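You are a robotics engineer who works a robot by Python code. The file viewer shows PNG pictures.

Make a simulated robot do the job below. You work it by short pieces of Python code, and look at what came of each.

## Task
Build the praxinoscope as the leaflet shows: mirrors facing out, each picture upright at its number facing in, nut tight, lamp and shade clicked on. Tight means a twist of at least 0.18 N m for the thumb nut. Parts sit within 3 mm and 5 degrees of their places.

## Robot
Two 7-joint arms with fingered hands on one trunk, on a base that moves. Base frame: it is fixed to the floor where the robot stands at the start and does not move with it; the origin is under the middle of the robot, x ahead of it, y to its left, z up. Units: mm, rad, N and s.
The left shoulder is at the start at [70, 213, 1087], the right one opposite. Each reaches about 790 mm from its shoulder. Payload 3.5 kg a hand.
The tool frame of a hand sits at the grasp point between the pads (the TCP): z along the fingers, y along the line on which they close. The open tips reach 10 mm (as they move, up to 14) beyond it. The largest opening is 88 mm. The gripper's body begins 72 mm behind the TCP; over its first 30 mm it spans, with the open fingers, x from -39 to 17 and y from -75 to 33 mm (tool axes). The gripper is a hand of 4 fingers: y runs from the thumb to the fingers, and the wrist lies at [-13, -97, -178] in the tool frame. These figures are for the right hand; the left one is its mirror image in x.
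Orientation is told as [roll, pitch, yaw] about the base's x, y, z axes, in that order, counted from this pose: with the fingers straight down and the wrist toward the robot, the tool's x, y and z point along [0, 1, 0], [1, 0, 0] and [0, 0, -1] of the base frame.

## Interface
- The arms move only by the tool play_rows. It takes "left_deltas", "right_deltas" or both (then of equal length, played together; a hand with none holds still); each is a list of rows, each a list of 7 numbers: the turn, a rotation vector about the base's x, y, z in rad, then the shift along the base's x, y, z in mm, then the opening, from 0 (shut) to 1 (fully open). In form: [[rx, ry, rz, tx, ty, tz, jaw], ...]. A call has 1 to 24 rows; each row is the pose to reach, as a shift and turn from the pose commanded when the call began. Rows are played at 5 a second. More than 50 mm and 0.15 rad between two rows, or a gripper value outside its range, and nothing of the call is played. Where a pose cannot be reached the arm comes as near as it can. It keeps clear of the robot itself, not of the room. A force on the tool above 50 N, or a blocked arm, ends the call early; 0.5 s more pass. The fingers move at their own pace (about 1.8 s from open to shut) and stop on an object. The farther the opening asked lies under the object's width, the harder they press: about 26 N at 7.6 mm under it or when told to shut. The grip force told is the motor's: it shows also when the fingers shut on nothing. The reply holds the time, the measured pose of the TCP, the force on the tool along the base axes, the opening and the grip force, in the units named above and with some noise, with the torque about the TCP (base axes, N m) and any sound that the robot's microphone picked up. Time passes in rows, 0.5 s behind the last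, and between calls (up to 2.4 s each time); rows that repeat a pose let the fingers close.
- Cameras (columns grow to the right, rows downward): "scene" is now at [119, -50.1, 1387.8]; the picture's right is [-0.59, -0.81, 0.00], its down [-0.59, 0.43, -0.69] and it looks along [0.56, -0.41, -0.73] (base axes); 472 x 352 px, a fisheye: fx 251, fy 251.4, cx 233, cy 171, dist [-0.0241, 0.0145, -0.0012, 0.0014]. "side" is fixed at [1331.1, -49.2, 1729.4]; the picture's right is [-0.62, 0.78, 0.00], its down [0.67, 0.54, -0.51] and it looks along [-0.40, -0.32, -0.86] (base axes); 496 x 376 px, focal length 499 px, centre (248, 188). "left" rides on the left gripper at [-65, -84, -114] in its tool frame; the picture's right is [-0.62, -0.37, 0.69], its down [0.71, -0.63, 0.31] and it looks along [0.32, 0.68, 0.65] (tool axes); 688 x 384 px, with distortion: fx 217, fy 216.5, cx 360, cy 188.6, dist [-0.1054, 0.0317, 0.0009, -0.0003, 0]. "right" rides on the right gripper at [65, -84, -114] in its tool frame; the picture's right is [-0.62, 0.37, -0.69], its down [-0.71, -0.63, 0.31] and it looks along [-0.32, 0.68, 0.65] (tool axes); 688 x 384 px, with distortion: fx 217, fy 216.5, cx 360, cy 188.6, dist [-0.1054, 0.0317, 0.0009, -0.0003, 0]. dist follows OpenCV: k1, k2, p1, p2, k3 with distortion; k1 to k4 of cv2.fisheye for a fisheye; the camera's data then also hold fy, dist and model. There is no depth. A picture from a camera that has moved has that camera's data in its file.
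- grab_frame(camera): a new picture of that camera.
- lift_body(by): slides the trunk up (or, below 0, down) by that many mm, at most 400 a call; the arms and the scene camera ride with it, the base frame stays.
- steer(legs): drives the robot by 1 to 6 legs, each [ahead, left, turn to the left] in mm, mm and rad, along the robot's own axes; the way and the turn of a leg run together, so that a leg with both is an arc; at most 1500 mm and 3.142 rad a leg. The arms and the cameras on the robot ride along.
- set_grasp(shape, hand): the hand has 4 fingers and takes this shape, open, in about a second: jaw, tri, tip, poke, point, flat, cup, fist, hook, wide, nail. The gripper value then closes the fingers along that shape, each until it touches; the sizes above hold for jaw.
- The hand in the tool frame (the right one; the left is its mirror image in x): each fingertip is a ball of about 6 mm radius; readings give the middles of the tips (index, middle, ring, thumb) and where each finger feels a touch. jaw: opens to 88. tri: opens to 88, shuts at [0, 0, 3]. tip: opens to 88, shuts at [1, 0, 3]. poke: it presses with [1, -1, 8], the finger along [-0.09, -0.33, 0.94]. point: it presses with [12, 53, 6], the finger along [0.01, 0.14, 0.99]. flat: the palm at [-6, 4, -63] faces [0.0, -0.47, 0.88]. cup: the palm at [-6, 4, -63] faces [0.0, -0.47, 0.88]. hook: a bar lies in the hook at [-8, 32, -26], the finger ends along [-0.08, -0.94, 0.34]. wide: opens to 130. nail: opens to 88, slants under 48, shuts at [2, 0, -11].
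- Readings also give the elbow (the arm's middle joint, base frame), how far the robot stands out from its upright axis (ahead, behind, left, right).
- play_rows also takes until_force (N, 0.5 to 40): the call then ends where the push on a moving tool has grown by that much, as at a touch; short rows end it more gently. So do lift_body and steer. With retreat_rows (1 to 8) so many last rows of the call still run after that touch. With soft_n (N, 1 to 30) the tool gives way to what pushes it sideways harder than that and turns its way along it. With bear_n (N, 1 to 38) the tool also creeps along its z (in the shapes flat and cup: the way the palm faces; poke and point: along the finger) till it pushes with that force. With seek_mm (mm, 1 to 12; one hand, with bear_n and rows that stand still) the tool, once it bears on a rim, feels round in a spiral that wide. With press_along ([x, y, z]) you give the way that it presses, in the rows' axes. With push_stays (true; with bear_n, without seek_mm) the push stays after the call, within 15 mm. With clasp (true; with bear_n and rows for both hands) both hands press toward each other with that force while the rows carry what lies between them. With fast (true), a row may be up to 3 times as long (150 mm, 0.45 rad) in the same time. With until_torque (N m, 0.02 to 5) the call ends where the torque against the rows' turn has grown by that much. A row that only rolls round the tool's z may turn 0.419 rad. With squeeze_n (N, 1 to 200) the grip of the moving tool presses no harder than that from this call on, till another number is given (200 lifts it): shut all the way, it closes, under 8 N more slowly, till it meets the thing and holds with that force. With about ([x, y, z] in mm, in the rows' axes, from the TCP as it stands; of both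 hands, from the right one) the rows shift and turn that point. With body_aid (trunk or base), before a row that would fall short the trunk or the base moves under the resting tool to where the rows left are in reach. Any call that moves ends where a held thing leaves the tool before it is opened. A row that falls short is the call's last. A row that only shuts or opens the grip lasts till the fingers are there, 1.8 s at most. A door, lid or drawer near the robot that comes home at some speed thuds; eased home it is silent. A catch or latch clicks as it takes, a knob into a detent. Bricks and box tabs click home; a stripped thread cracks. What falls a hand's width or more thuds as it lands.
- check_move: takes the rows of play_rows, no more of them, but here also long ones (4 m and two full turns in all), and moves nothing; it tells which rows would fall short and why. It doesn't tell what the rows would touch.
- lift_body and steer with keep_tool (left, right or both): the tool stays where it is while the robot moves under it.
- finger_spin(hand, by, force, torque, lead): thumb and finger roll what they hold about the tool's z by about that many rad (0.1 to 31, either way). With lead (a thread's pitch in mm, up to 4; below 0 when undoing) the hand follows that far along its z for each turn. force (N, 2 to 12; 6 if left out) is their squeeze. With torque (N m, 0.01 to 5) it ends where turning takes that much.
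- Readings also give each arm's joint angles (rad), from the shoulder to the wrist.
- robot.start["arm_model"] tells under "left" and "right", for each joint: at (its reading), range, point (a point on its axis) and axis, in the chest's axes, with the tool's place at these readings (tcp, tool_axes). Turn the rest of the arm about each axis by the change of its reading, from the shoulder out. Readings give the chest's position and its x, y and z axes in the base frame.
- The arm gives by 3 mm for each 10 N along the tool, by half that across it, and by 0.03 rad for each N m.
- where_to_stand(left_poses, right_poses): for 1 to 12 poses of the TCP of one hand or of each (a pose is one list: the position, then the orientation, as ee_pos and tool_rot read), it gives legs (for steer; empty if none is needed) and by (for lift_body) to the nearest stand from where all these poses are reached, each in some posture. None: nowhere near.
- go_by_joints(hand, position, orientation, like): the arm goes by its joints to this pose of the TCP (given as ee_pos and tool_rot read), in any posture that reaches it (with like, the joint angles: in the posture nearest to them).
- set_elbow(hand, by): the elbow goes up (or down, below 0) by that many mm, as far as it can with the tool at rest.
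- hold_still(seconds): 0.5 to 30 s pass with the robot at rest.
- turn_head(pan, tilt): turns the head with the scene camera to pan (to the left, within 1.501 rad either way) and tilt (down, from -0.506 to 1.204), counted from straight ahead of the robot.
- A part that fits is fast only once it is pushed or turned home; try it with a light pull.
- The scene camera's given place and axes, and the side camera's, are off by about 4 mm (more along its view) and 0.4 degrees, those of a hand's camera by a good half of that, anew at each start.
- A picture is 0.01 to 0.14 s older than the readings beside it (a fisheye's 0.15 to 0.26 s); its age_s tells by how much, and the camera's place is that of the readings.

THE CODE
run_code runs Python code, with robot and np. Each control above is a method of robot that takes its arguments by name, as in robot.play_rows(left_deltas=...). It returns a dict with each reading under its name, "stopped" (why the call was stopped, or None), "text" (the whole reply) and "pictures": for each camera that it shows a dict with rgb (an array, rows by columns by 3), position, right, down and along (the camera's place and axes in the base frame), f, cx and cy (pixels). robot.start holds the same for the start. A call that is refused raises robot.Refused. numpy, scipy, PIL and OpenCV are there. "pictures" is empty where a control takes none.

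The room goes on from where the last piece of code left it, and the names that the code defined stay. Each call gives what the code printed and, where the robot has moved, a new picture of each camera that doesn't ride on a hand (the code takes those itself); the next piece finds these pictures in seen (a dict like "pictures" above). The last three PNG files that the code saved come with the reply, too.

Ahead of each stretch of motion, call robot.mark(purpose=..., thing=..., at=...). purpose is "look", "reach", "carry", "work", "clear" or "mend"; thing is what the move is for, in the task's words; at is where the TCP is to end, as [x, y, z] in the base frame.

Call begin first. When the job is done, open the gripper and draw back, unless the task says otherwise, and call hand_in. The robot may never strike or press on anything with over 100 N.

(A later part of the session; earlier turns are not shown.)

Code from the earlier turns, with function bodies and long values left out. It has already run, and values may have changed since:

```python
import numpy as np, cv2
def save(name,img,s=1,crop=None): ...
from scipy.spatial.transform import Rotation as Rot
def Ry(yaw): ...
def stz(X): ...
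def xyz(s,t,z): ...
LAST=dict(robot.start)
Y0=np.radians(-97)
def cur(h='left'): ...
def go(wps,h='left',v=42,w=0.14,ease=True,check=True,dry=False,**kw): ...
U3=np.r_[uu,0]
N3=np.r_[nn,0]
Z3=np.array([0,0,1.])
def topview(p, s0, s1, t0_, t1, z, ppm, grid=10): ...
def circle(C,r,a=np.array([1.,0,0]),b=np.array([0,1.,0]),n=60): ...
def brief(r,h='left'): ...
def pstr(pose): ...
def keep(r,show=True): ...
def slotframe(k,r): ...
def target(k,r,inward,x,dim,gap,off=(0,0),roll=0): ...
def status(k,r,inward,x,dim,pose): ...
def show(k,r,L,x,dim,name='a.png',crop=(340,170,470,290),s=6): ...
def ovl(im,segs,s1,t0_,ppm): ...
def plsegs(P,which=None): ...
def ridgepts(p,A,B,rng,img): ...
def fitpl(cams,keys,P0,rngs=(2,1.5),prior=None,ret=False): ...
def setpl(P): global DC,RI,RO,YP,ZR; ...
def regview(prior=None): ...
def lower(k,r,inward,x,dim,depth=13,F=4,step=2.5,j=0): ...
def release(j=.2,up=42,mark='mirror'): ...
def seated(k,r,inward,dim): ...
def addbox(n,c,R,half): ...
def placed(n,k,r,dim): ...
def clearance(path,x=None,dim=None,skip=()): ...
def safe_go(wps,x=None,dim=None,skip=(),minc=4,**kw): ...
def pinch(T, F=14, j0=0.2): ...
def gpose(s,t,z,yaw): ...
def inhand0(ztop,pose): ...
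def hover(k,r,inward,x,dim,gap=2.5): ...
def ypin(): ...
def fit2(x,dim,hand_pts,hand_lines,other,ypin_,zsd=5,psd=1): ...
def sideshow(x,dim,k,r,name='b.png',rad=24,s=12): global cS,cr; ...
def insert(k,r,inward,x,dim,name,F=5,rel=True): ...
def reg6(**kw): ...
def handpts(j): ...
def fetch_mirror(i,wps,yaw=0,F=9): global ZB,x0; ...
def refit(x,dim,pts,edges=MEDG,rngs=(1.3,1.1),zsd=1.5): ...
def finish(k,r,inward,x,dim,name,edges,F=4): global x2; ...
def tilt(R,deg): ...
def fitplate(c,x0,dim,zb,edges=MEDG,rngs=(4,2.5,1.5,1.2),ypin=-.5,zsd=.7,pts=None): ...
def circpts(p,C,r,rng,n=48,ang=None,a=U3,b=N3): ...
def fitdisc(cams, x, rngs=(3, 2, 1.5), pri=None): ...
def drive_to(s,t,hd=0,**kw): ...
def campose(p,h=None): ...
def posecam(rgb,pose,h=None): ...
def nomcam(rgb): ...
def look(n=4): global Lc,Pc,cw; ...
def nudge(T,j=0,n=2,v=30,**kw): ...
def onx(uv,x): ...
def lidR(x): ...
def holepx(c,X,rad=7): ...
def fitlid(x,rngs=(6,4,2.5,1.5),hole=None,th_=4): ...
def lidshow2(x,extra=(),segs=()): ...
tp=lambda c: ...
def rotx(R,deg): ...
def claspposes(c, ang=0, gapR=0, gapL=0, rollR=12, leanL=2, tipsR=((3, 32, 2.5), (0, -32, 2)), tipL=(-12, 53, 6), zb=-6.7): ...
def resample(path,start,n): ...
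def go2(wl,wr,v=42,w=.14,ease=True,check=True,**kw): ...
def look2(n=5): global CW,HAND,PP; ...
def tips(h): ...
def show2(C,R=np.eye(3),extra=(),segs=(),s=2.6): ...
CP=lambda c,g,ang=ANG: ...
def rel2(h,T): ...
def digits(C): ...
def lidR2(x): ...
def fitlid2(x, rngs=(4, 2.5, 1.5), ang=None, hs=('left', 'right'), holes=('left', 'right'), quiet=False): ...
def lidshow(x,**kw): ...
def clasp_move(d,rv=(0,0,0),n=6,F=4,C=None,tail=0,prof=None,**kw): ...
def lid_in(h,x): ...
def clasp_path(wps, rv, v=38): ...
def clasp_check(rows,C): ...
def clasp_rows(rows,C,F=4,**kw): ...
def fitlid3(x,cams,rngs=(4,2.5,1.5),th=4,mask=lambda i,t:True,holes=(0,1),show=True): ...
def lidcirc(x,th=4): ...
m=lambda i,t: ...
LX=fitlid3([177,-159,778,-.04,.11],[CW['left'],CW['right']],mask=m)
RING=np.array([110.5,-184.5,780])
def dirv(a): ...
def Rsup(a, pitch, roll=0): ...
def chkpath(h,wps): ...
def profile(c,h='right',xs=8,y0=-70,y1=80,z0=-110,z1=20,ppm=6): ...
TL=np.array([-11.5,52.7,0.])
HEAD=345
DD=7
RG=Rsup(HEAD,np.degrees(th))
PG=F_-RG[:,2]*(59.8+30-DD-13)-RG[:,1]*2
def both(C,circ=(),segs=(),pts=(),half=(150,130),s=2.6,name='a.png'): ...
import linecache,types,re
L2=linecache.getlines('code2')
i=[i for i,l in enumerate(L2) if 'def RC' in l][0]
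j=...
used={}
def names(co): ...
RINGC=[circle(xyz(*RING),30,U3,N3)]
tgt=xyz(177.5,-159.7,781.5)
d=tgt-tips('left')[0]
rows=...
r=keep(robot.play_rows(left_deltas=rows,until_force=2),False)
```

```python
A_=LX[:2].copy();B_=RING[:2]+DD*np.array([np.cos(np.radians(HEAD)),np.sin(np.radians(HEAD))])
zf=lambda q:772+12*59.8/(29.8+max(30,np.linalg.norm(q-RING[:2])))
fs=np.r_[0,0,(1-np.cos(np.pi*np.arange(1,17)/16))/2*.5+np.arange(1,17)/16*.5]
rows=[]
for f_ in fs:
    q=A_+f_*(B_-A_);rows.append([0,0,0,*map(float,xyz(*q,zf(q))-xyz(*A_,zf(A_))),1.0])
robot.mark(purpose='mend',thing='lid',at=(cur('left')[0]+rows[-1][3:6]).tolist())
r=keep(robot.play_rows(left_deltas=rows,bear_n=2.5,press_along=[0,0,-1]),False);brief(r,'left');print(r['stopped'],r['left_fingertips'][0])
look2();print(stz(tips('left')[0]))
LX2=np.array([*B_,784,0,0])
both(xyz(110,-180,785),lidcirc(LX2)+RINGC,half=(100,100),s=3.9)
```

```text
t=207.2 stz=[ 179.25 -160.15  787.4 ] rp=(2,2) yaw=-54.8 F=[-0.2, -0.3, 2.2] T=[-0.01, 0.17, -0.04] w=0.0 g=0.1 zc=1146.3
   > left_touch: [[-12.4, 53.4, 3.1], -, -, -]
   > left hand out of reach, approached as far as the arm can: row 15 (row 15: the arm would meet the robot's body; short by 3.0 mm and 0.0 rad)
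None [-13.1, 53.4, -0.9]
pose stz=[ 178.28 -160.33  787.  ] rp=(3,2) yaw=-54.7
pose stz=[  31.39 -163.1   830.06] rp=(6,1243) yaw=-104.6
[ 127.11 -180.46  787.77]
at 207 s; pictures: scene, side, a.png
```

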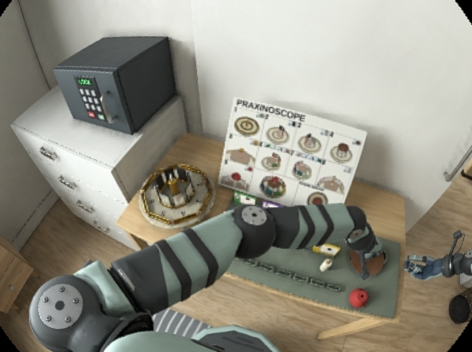

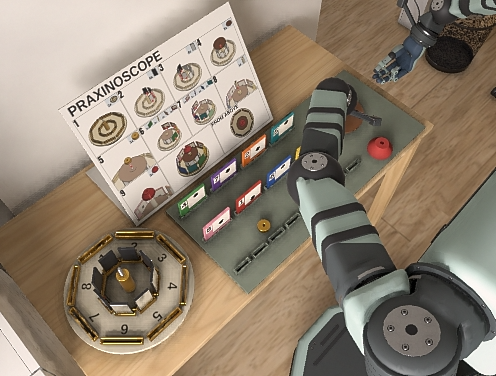

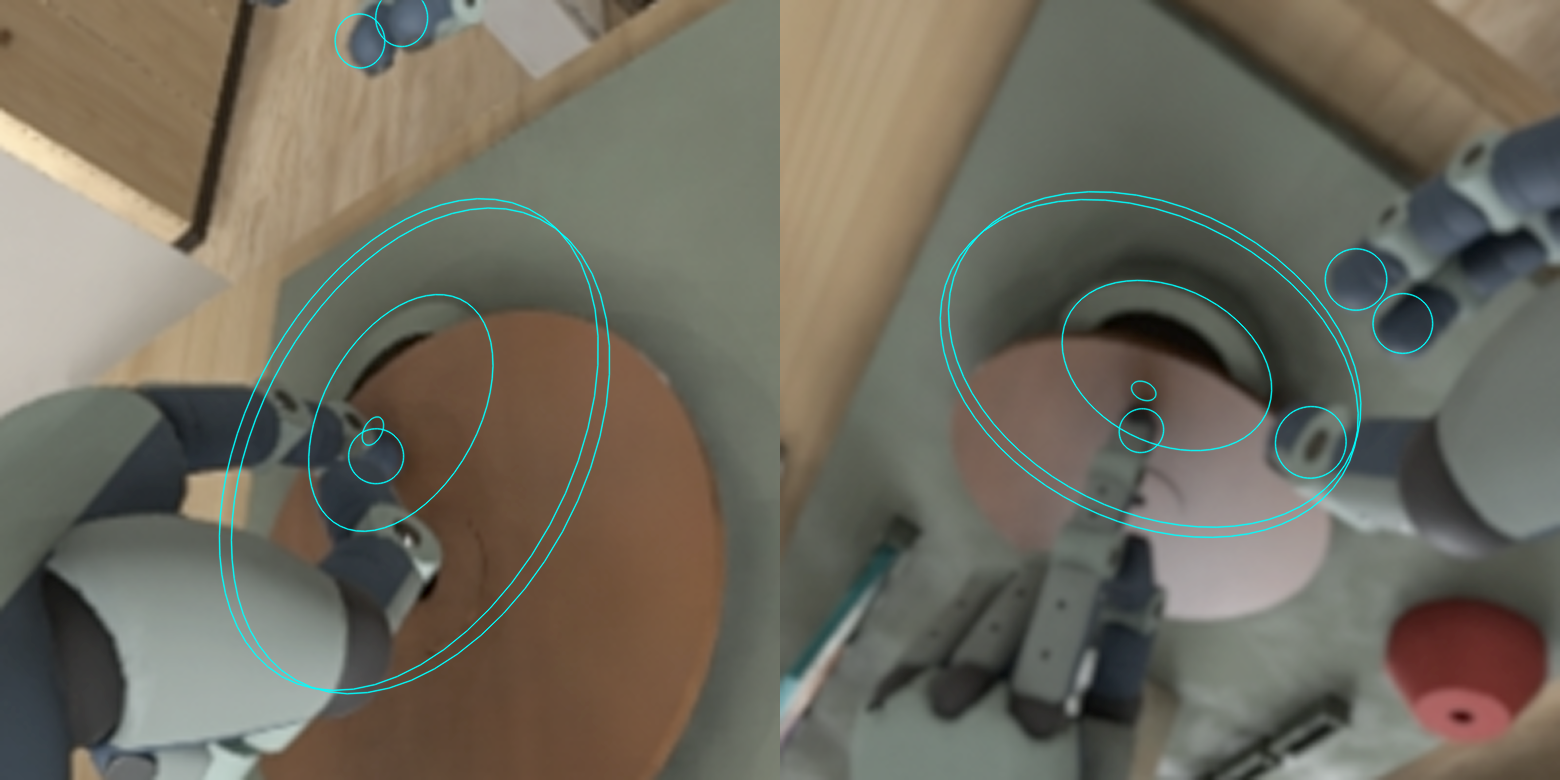

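```python
save('b.png',np.hstack([topview(CW[h],40,260,-260,-60,784,3.5,grid=20) for h in('left','right')]))
print(LAST['left_joint angles'],LAST['left_elbow'])
```

```text
[1.272, -0.396, 1.489, 0.74, 0.724, 0.26, -1.583] [953.3, -215.2, 1065.1]
at 207 s; pictures: b.png
```

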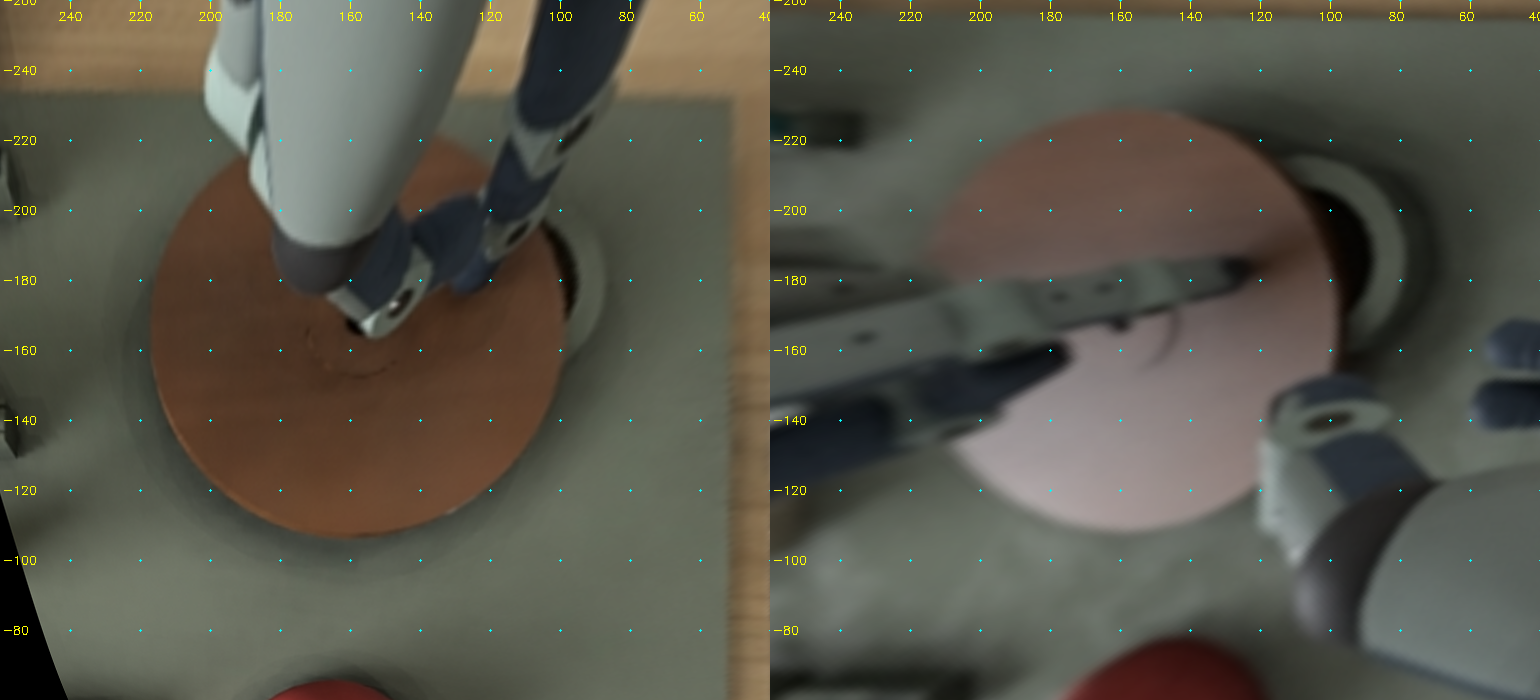

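```python
def Lpose(s,t,z,yaw,lean=0,ds=0):
    R=rotx(Ry(Y0+np.radians(yaw)),lean);return (xyz(s+ds,t,z)-R@TL,R,1.)
for ds in(60,100,140):
    print(ds,'drag',chkpath('left',[Lpose(127,-180,830,-55,0,ds),Lpose(127,-180,788,-55,0,ds),Lpose(86,-196,788,-55,0,ds),Lpose(162,-197,795,-55,0,ds),Lpose(162,-197,777,-55,0,ds)])[1].split('\n')[0])
    print(ds,'rim',chkpath('left',[Lpose(127,-180,830,-55,0,ds),Lpose(216,-135,800,-20,0,ds),Lpose(216,-135,773,-20,0,ds),Lpose(175,-160,773,-30,0,ds)])[1].split('\n')[0])
    print(ds,'right',chkpath('right',[(PG-50*RG[:,2]+ds*U3+60*Z3,RG,.25)])[1].split('\n')[0])
```

```text
60 drag every row is in reach
60 rim every row is in reach
60 right every row is in reach
100 drag every row is in reach
100 rim every row is in reach
100 right every row is in reach
140 drag every row is in reach
140 rim every row is in reach
140 right every row is in reach
at 207 s; pictures: scene, side
```

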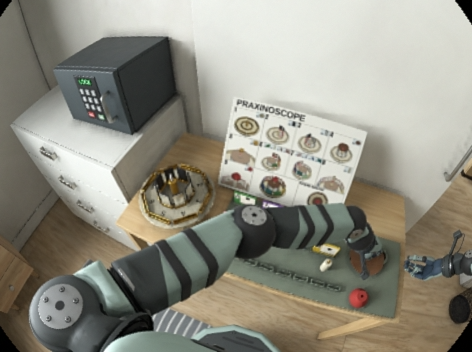

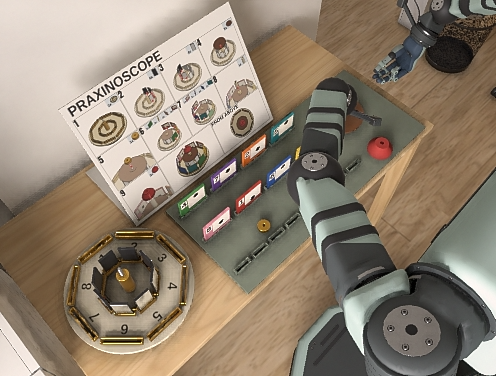

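```python
robot.mark(purpose='mend',thing='lid',at=(cur('left')[0]+xyz(-39,-17,0)-xyz(0,0,0)).tolist())
r=drive_to(345,330,keep_tool='both');brief(r,'left');brief(r,'right')
look2();print(stz(tips('left')[0]))
save('b.png',np.hstack([topview(CW[h],40,260,-260,-60,784,3.5,grid=20) for h in('left','right')]))
```

```text
base [344.25 329.21   0.  ] 1.316048213152527
t=209.4 stz=[ 179.44 -160.83  788.  ] rp=(3,1) yaw=-54.8 F=[0.1, 0.0, 2.6] T=[-0.01, 0.14, 0.0] w=0.0 g=0.0 zc=1144.8
   > left_touch: [[-11.8, 51.9, 4.1], -, -, -]
t=209.4 stz=[  32.86 -161.8   829.3 ] rp=(8,1241) yaw=-104.6 F=[0.5, 1.3, -0.9] T=[0.0, 0.01, 0.03] w=22.5 g=0.1 zc=1144.8
   > left_touch: [[-11.8, 51.9, 4.1], -, -, -]
pose stz=[ 179.26 -160.77  787.72] rp=(3,0) yaw=-54.7
pose stz=[  32.86 -162.18  829.27] rp=(8,1242) yaw=-104.5
[ 128.75 -181.31  787.57]
at 209 s; pictures: scene, side, b.png
```

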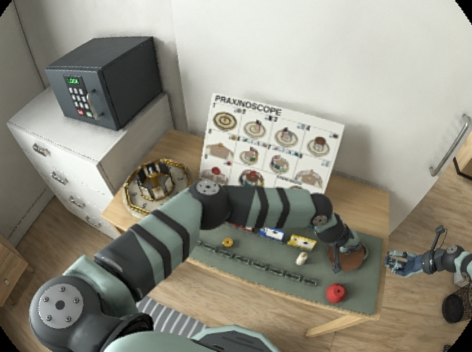

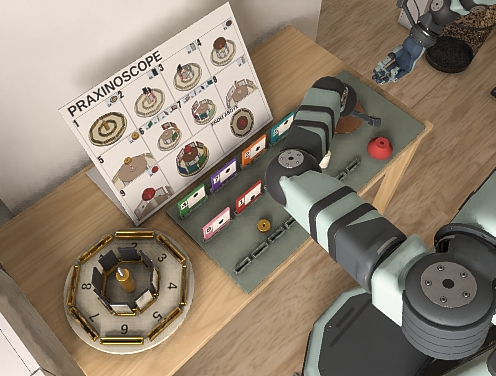

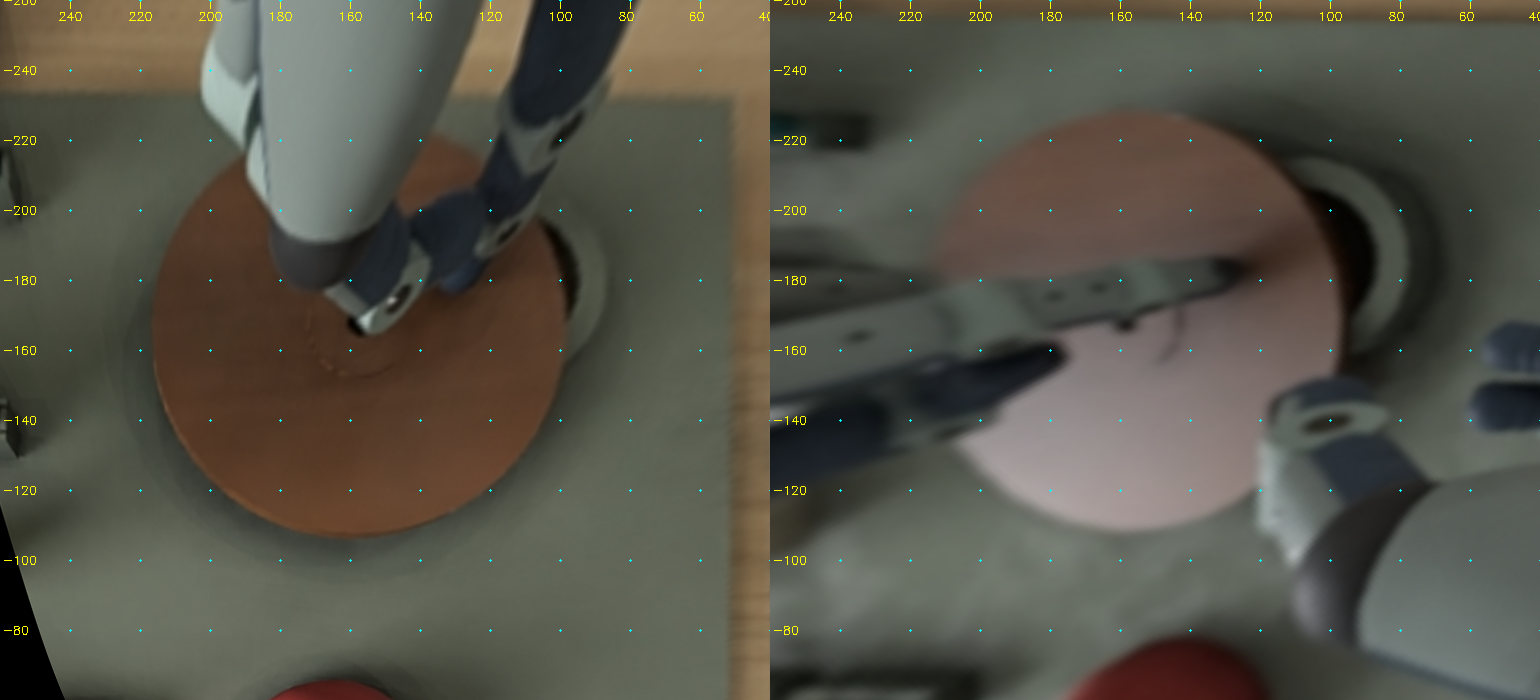

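```python
d=(xyz(*B_,0)-xyz(157.3,-167.7,0))*.5
fs=[0,.1,.3,.5,.7,.9,1]
r=keep(robot.play_rows(left_deltas=[[0,0,0,*map(float,d*f_),1.] for f_ in fs],bear_n=5,press_along=[0,0,-1]),False);brief(r,'left');print(r['left_fingertips'][0])
look2();print(stz(tips('left')[0]))
save('b.png',np.hstack([topview(CW[h],20,240,-260,-60,784,3.5,grid=20) for h in('left','right')]))
```

```text
t=211.3 stz=[ 158.65 -171.24  787.6 ] rp=(2,-7) yaw=-54.5 F=[1.5, 0.0, 4.4] T=[-0.07, 0.21, 0.05] w=80.8 g=0.0 zc=1144.8
   > left_touch: [[-13.3, 55.5, 3.7], -, -, -]
[-11.6, 53.5, -1.2]
pose stz=[ 159.71 -170.58  788.27] rp=(3,-6) yaw=-54.6
pose stz=[  32.67 -162.12  829.23] rp=(8,1243) yaw=-104.6
[ 109.39 -192.11  789.77]
at 211 s; pictures: scene, side, b.png
```

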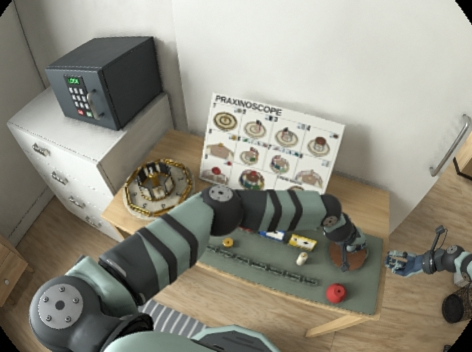

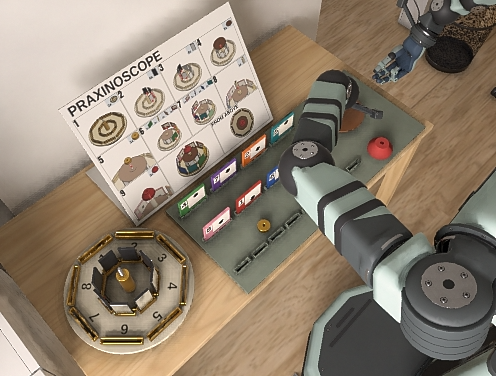

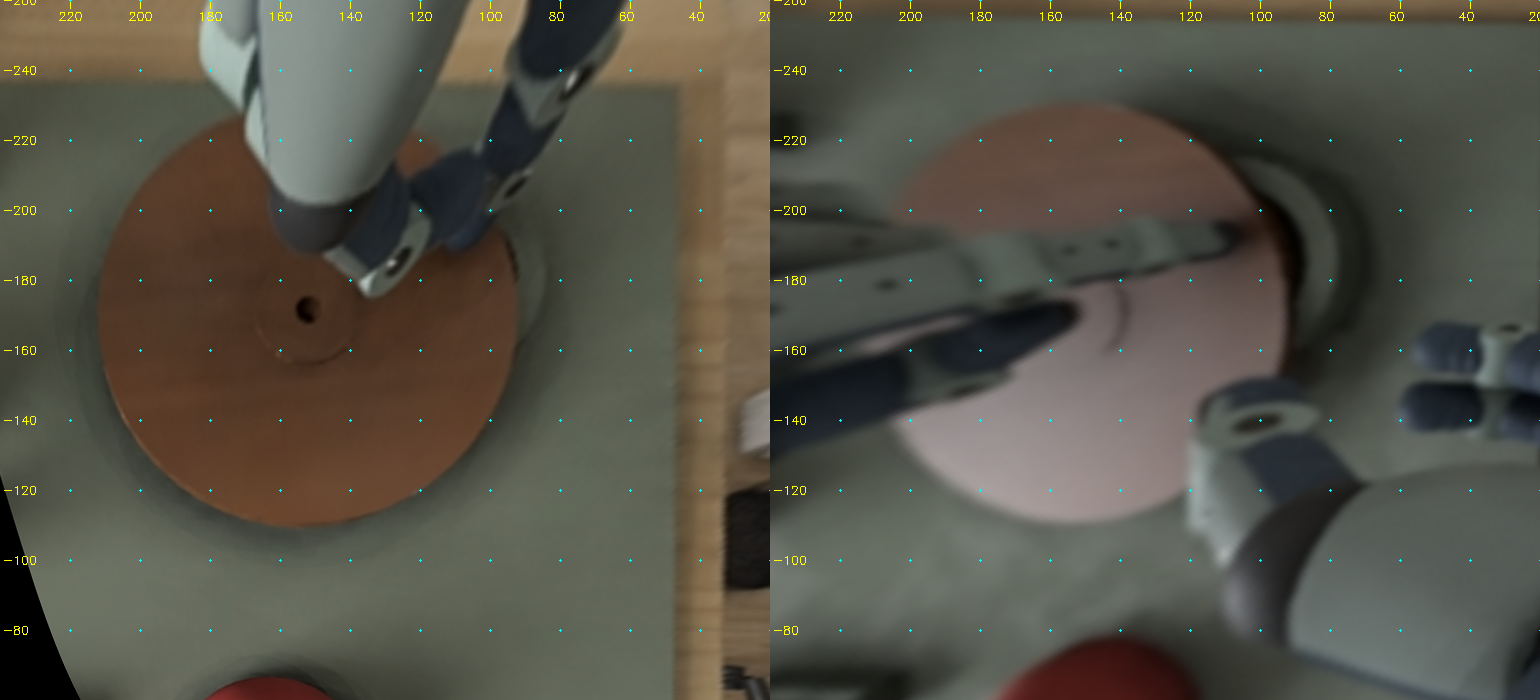

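```python
save('b.png',topview(CW['left'],200,340,-200,-40,815,5,grid=20))
wps=[Lpose(110,-191,801,-54),Lpose(160,-168,806,-34),Lpose(216.5,-144,800,-15),Lpose(216.5,-144,784,-15)]
robot.mark(purpose='mend',thing='lid',at=wps[-1][0].tolist())
r=go(wps,'left',v=30,w=.14)
look2();print(stz(tips('left')[0]))
m2=lambda i,t:(i==0 and 0<t<170) or (i==1 and (200<t<300 or 60<t<120))
LX=fitlid3([152,-171.5,781.5,-np.radians(2.8),np.radians(9)],[CW['left'],CW['right']],mask=m2,holes=(0,))
both(xyz(170,-165,785),lidcirc(LX)+RINGC,half=(120,110),s=3.3)
```

```text
t=213.4 stz=[240.73 -95.47 781.8 ] rp=(1,4) yaw=-15.2 F=[0.1, 1.3, -0.4] T=[0.0, 0.01, 0.02] w=0.1 g=0.1 zc=1144.3
pose stz=[240.78 -95.56 781.88] rp=(1,3) yaw=-15.2
pose stz=[  32.46 -162.34  829.05] rp=(6,1243) yaw=-104.5
[ 216.12 -142.32  781.9 ]
lid [ 152.3  -171.26  780.68] tilt about s,t [0.17 8.24] med 0.46 47 holes [ 0.4 -0.8] sd [0.15 0.13 0.22 0.26 0.33]
at 213 s; pictures: scene, side, b.png, a.png
```

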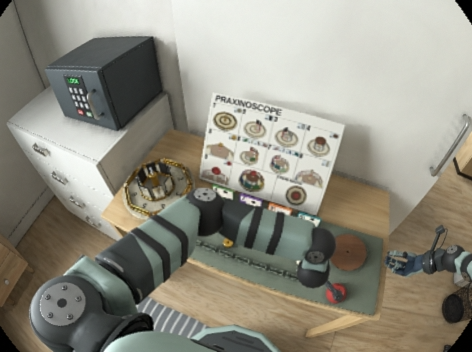

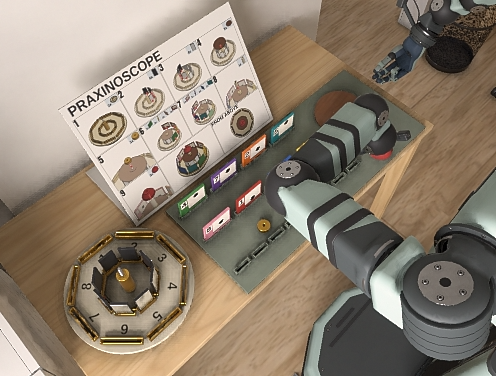

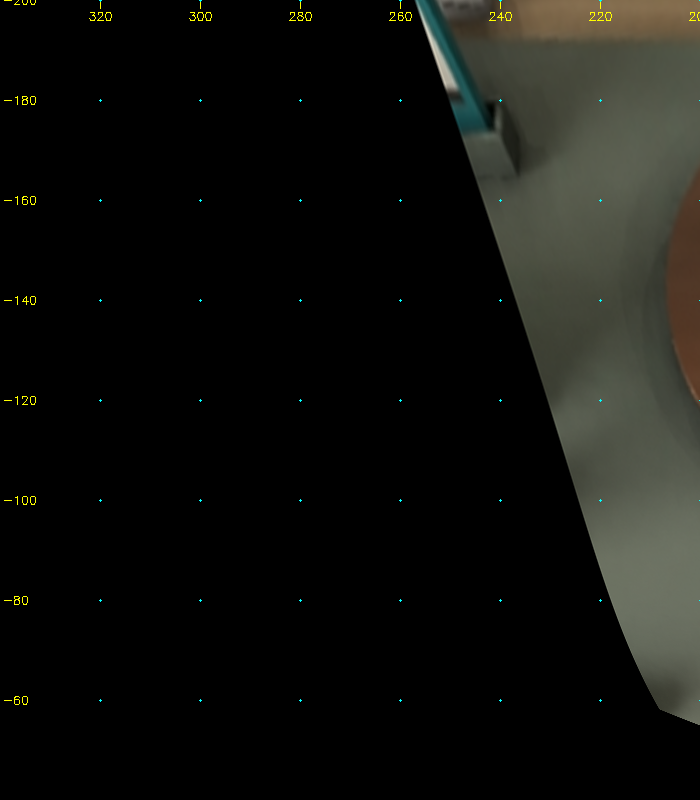

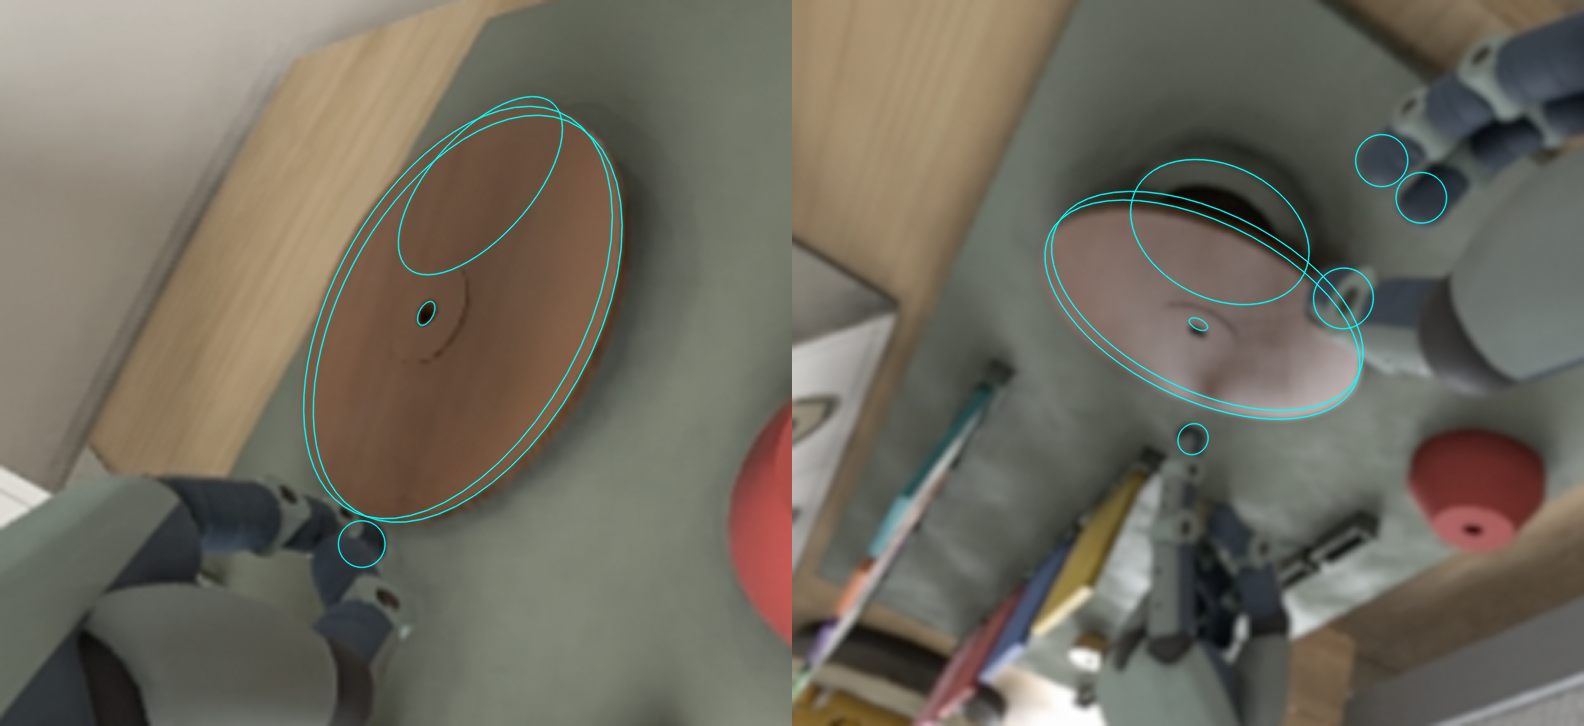

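```python
t0=tips('left')[0];c0=np.array([152.3,-171.3]);u_=(B_-c0)/np.linalg.norm(B_-c0)
way=[(c0-u_*68.5,777),(c0-u_*67,773.5)]+[(c0+u_*(k-65),773.3) for k in(1,5,9,13,17,21,25,28)]
rows=[[0,0,0,*map(float,xyz(*q,z)-t0),1.] for q,z in way]
robot.mark(purpose='mend',thing='lid',at=(cur('left')[0]+rows[-1][3:6]).tolist())
r=keep(robot.play_rows(left_deltas=rows,until_force=4),False);brief(r,'left')
look2();print(stz(tips('left')[0]))
save('b.png',np.hstack([topview(CW[h],20,240,-260,-60,784,3.5,grid=20) for h in('left','right')]))
```

```text
t=215.9 stz=[ 211.3  -110.17  774.1 ] rp=(1,4) yaw=-15.2 F=[1.2, -0.4, -0.6] T=[-0.02, 0.02, 0.03] w=80.8 g=0.1 zc=1144.3
pose stz=[ 211.31 -110.23  774.13] rp=(2,4) yaw=-15.2
pose stz=[  32.46 -162.34  829.05] rp=(7,1243) yaw=-104.6
[ 187.16 -156.61  774.11]
at 216 s; pictures: scene, side, b.png
```

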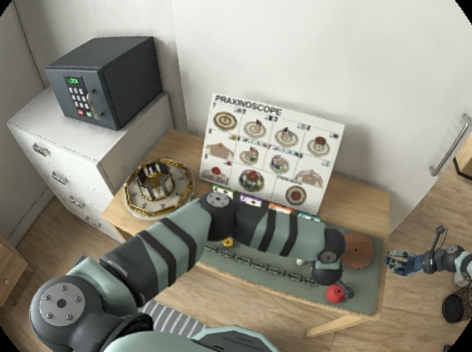

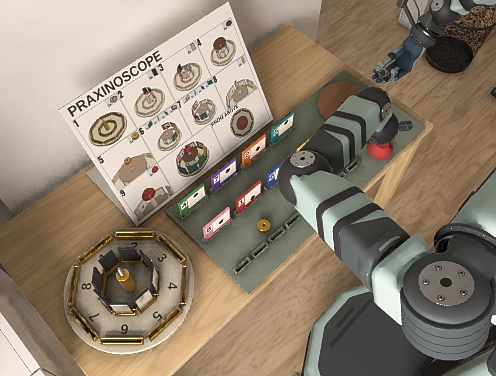

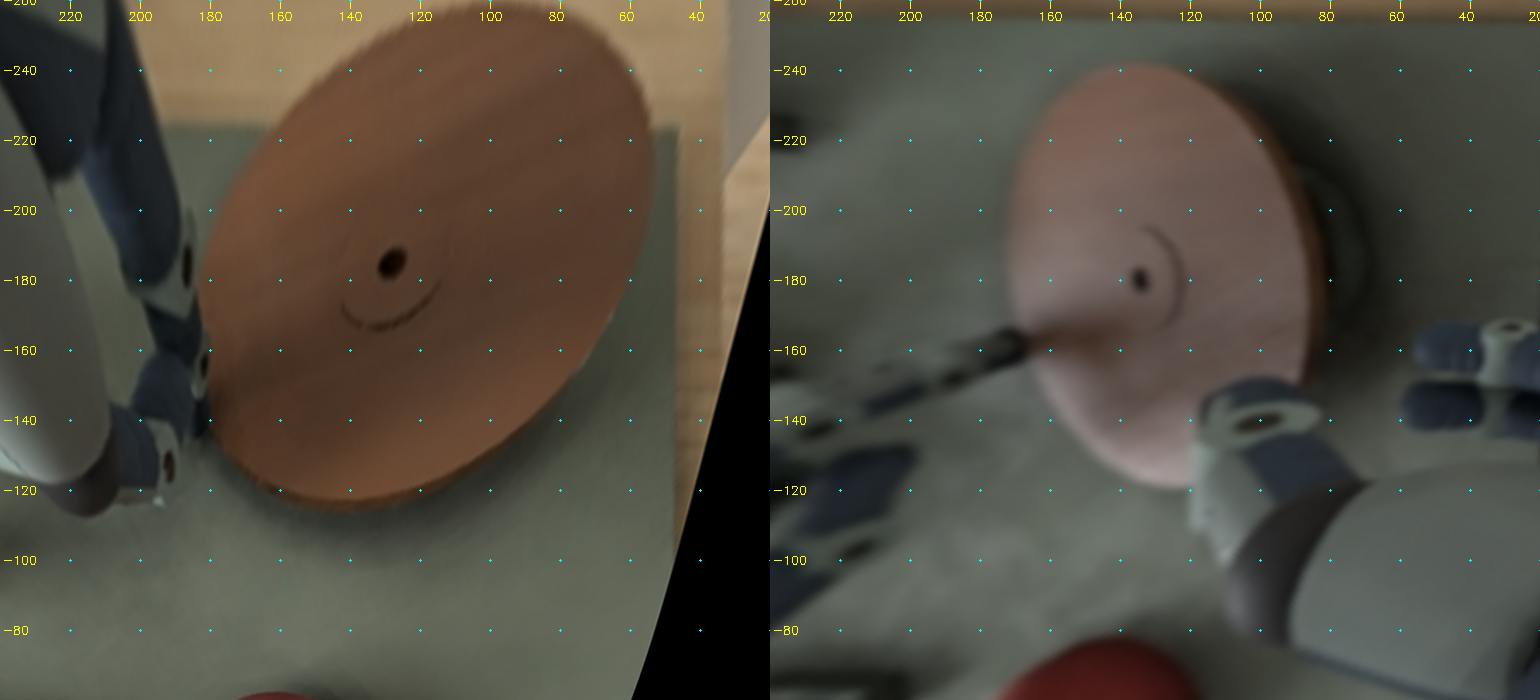

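```python
m3=lambda i,t:(i==0 and 40<t<330) or (i==1 and (170<t<350 or 45<t<85))
LX=fitlid3([130,-181,786.5,-np.radians(3),np.radians(13.5)],[CW['left'],CW['right']],mask=m3,rngs=(5,3,2,1.5))
both(xyz(120,-180,785),lidcirc(LX)+RINGC,half=(120,110),s=3.3)
print('D',LX[:2]-RING[:2],np.linalg.norm(LX[:2]-RING[:2]))
```

```text
lid [ 129.79 -180.65  787.22] tilt about s,t [-1.53 13.01] med 0.6 87 holes [-2.5 -0.1  0.3 -1.8] sd [0.11 0.15 0.12 0.12 0.14]
D [19.29  3.85] 19.667822927778627
at 216 s; pictures: a.png
```

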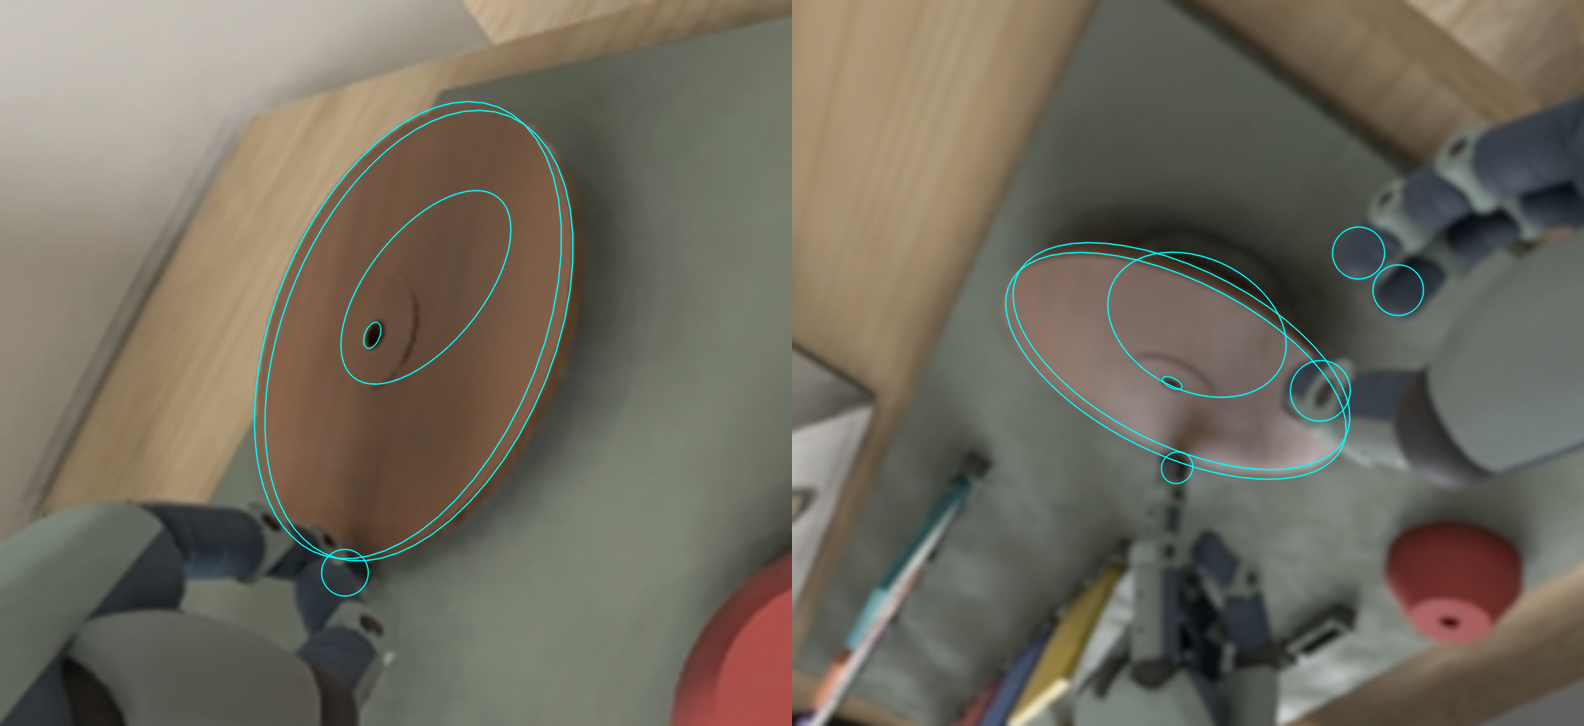

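```python
d=(xyz(-9.3,-4.2,0)-xyz(0,0,0))
r=keep(robot.play_rows(left_deltas=[[0,0,0,*map(float,d*f_),1.] for f_ in(.3,.6,.85,1)],until_force=4),False);brief(r,'left')
look2();print(stz(tips('left')[0]))
LX=fitlid3([121.5,-184.5,790,-np.radians(0),np.radians(16.5)],[CW['left'],CW['right']],mask=m3,rngs=(5,3,2,1.5))
both(xyz(120,-180,785),lidcirc(LX)+RINGC,half=(120,110),s=3.3)
print('D',LX[:2]-RING[:2],np.linalg.norm(LX[:2]-RING[:2]))
```

```text
t=217.0 stz=[ 202.16 -114.52  774.6 ] rp=(1,5) yaw=-15.2 F=[0.1, -0.3, -0.3] T=[0.02, -0.01, 0.0] w=80.8 g=0.1 zc=1144.3
pose stz=[ 201.72 -114.43  774.48] rp=(1,5) yaw=-15.2
pose stz=[  32.06 -162.09  829.51] rp=(5,1242) yaw=-104.7
[ 176.06 -161.44  774.9 ]
lid [ 119.06 -184.68  785.28] tilt about s,t [0.92 2.35] med 0.72 73 holes [-1.5  1.7 -0.1  0.2] sd [0.15 0.12 0.14 0.16 0.2 ]
D [ 8.56 -0.18] 8.55914623305338
at 217 s; pictures: scene, side, a.png
```

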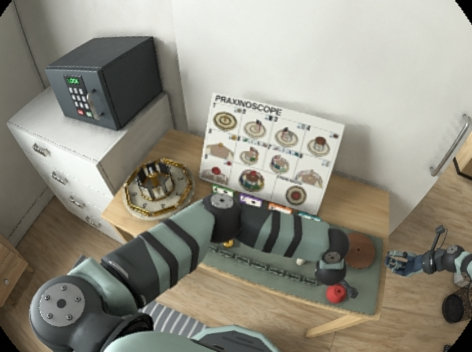

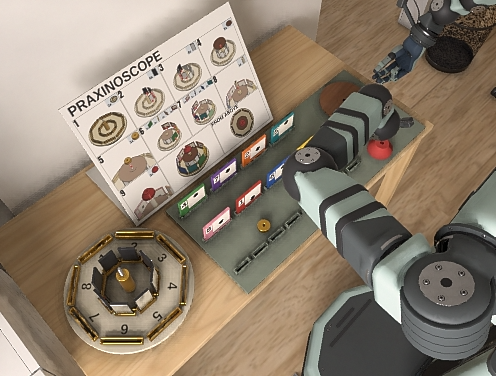

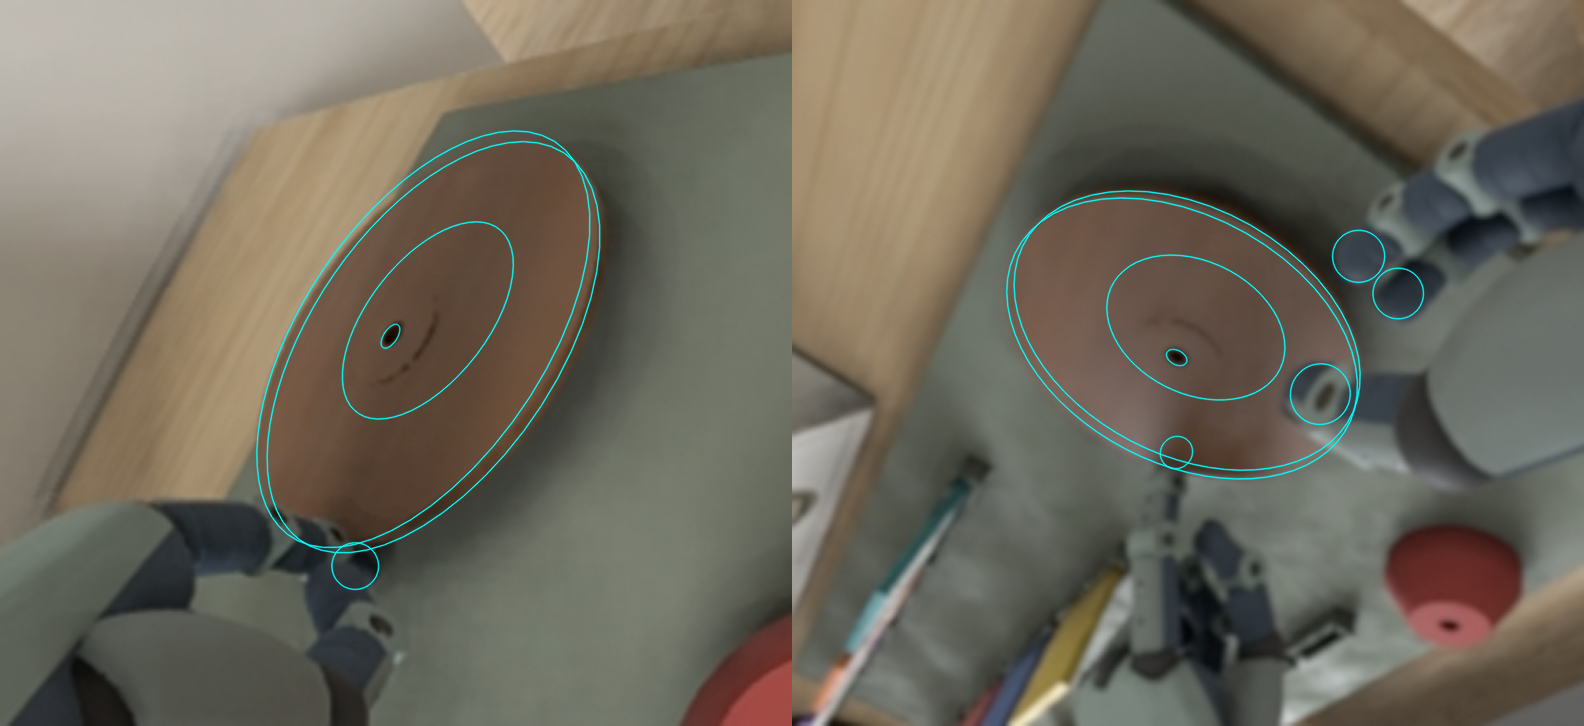

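```python
HEAD=352
q=LX[:2]+48*np.array([np.cos(np.radians(HEAD)),np.sin(np.radians(HEAD))])
wps=[Lpose(180,-160,777,-15),Lpose(181,-160,793,-15),Lpose(*q,797,-15),Lpose(*q,791,-15)]
robot.mark(purpose='mend',thing='lid',at=Lpose(*q,780,-15)[0].tolist())
r=go(wps,'left',v=14,w=.14)
t0=tips('left')[0];p0=PP['left'][0];t0=t0+cur('left')[0]-p0
d=xyz(*q,779.3)-t0;print(d)
r=keep(robot.play_rows(left_deltas=[[0,0,0,*map(float,d*f_),1.] for f_ in(.25,.5,.7,.85,1)],until_force=2),False);brief(r,'left')
look2();print(stz(tips('left')[0]))
m3=lambda i,t:(i==0 and 30<t<300) or (i==1 and (170<t<335 or 10<t<85))
LX=fitlid3([121,-185,790.5,np.radians(2),np.radians(17.5)],[CW['left'],CW['right']],mask=m3,rngs=(5,3,2,1.5))
both(xyz(120,-180,785),lidcirc(LX)+RINGC,half=(120,110),s=3.3)
```

```text
t=218.6 stz=[ 192.36 -143.02  790.7 ] rp=(1,5) yaw=-14.7 F=[0.2, 0.3, -0.4] T=[-0.02, 0.03, -0.01] w=80.8 g=0.1 zc=1143.1
[ -0.27  -0.76 -11.22]
STOPPED: stopped in row 5 (left hand): the force on the tool changed by as much as was asked; the commanded pose now lies on the row's line, as far along as the tool got
t=220.3 stz=[ 193.23 -142.71  780.4 ] rp=(1,3) yaw=-14.7 F=[1.1, 0.4, 0.7] T=[-0.04, 0.04, 0.03] w=0.1 g=0.1 zc=1143.0
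   > left_touch: [[-14.2, 55.6, 5.0], -, -, -]
   > stopped in row 5 (left hand): the force on the tool changed by as much as was asked; the commanded pose now lies on the row's line, as far along as the tool got
pose stz=[ 192.6  -143.16  780.72] rp=(1,3) yaw=-14.8
pose stz=[  32.07 -162.09  829.41] rp=(4,1242) yaw=-104.7
[ 168.26 -191.87  780.62]
lid [ 122.61 -185.18  790.72] tilt about s,t [ 3.16 19.03] med 0.32 86 holes [ 3.2  0.5  1.9 -2.9] sd [0.08 0.09 0.08 0.09 0.11]
at 220 s; pictures: scene, side, a.png
```

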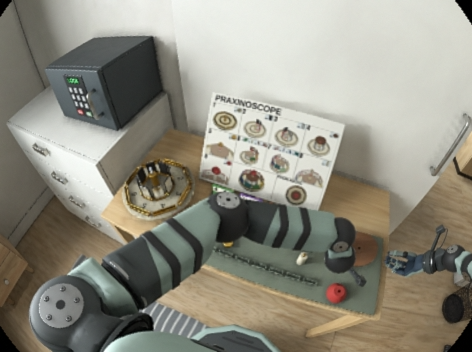

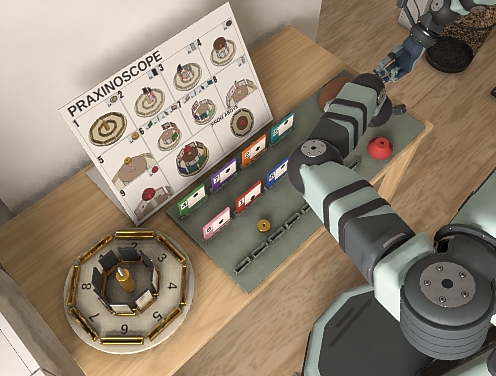

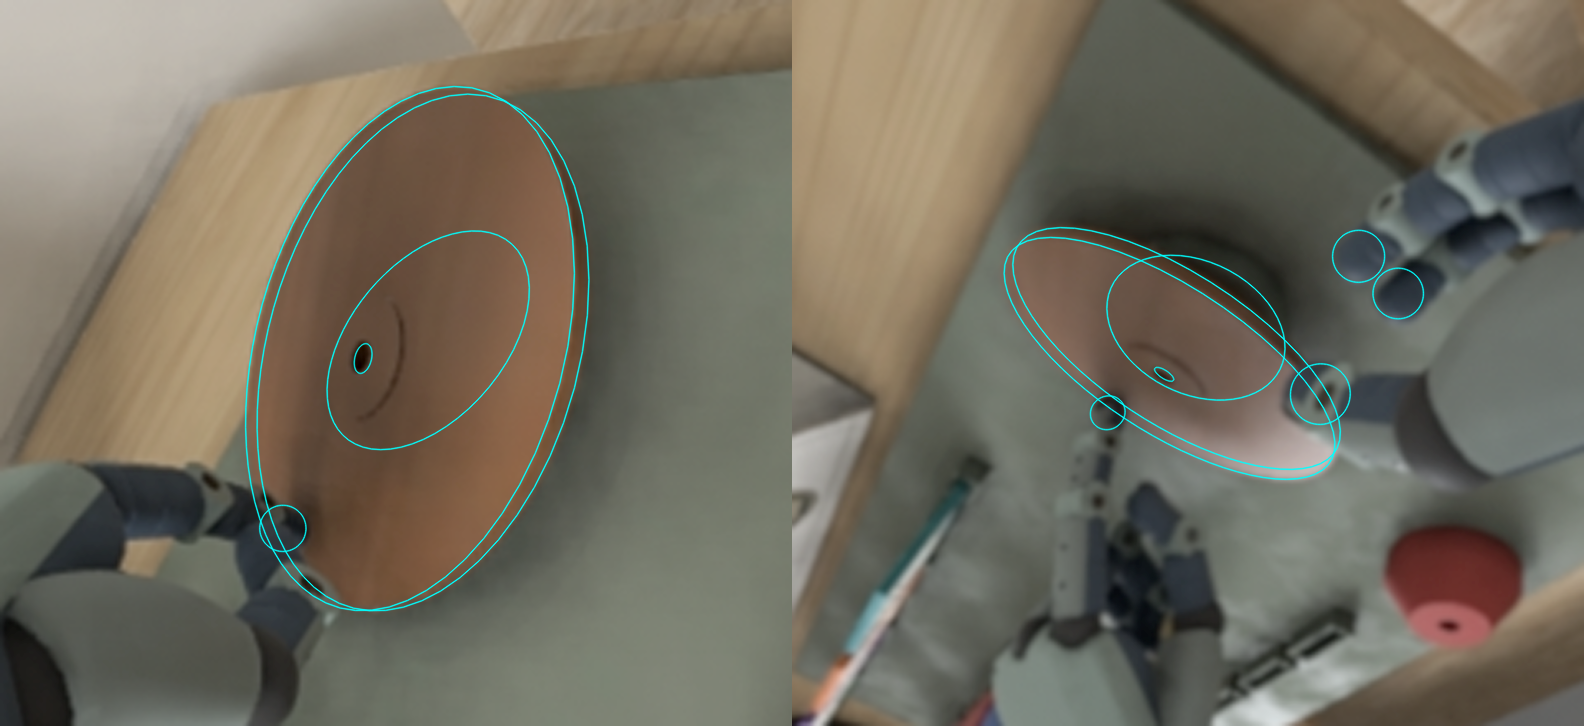

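```python
n_=lidR2(LX)@Z3;zz=-Z3+n_*n_[2];zz/=np.linalg.norm(zz);RG=np.stack([np.cross(-n_,zz),-n_,zz],1)
PG=xyz(*LX[:3])-2*n_-zz*45.8;print(stz(PG),np.degrees(np.arctan2(zz@N3,zz@U3)))
a=rel2('right',(PG-28*zz,RG));b=rel2('right',(PG,RG))
robot.mark(purpose='mend',thing='lid',at=PG.tolist())
r=go([(*a,.22),(*b,.2)],'right',v=11,w=.1,until_force=4)
look2();print(RG.T@(PP['right'][0]-PG),np.degrees(Rot.from_matrix(RG.T@PP['right'][1]).as_rotvec()),LAST['right_fingertips'])
both(xyz(100,-180,795),lidcirc(LX)+RINGC,half=(120,110),s=3.3)
```

```text
[  79.31 -178.    803.96] -9.426105228568431
t=223.1 stz=[  79.43 -178.35  802.5 ] rp=(2,1235) yaw=-99.4 F=[0.4, 0.0, -0.2] T=[0.02, 0.0, 0.01] w=18.5 g=0.0 zc=1143.1
   > left_touch: [[-15.0, 55.4, 5.1], -, -, -]
pose stz=[ 192.74 -143.35  780.7 ] rp=(1,4) yaw=-14.8
pose stz=[  79.77 -178.3   802.93] rp=(2,1235) yaw=-99.3
[0.23 0.8  0.82] [ 0.07 -0.02 -0.05] [[6.8, 15.1, 2.8], [-6.3, 13.9, 3.0], [-21.2, -6.3, -45.5], [0.3, -15.0, 1.8]]
at 223 s; pictures: scene, side, a.png
```

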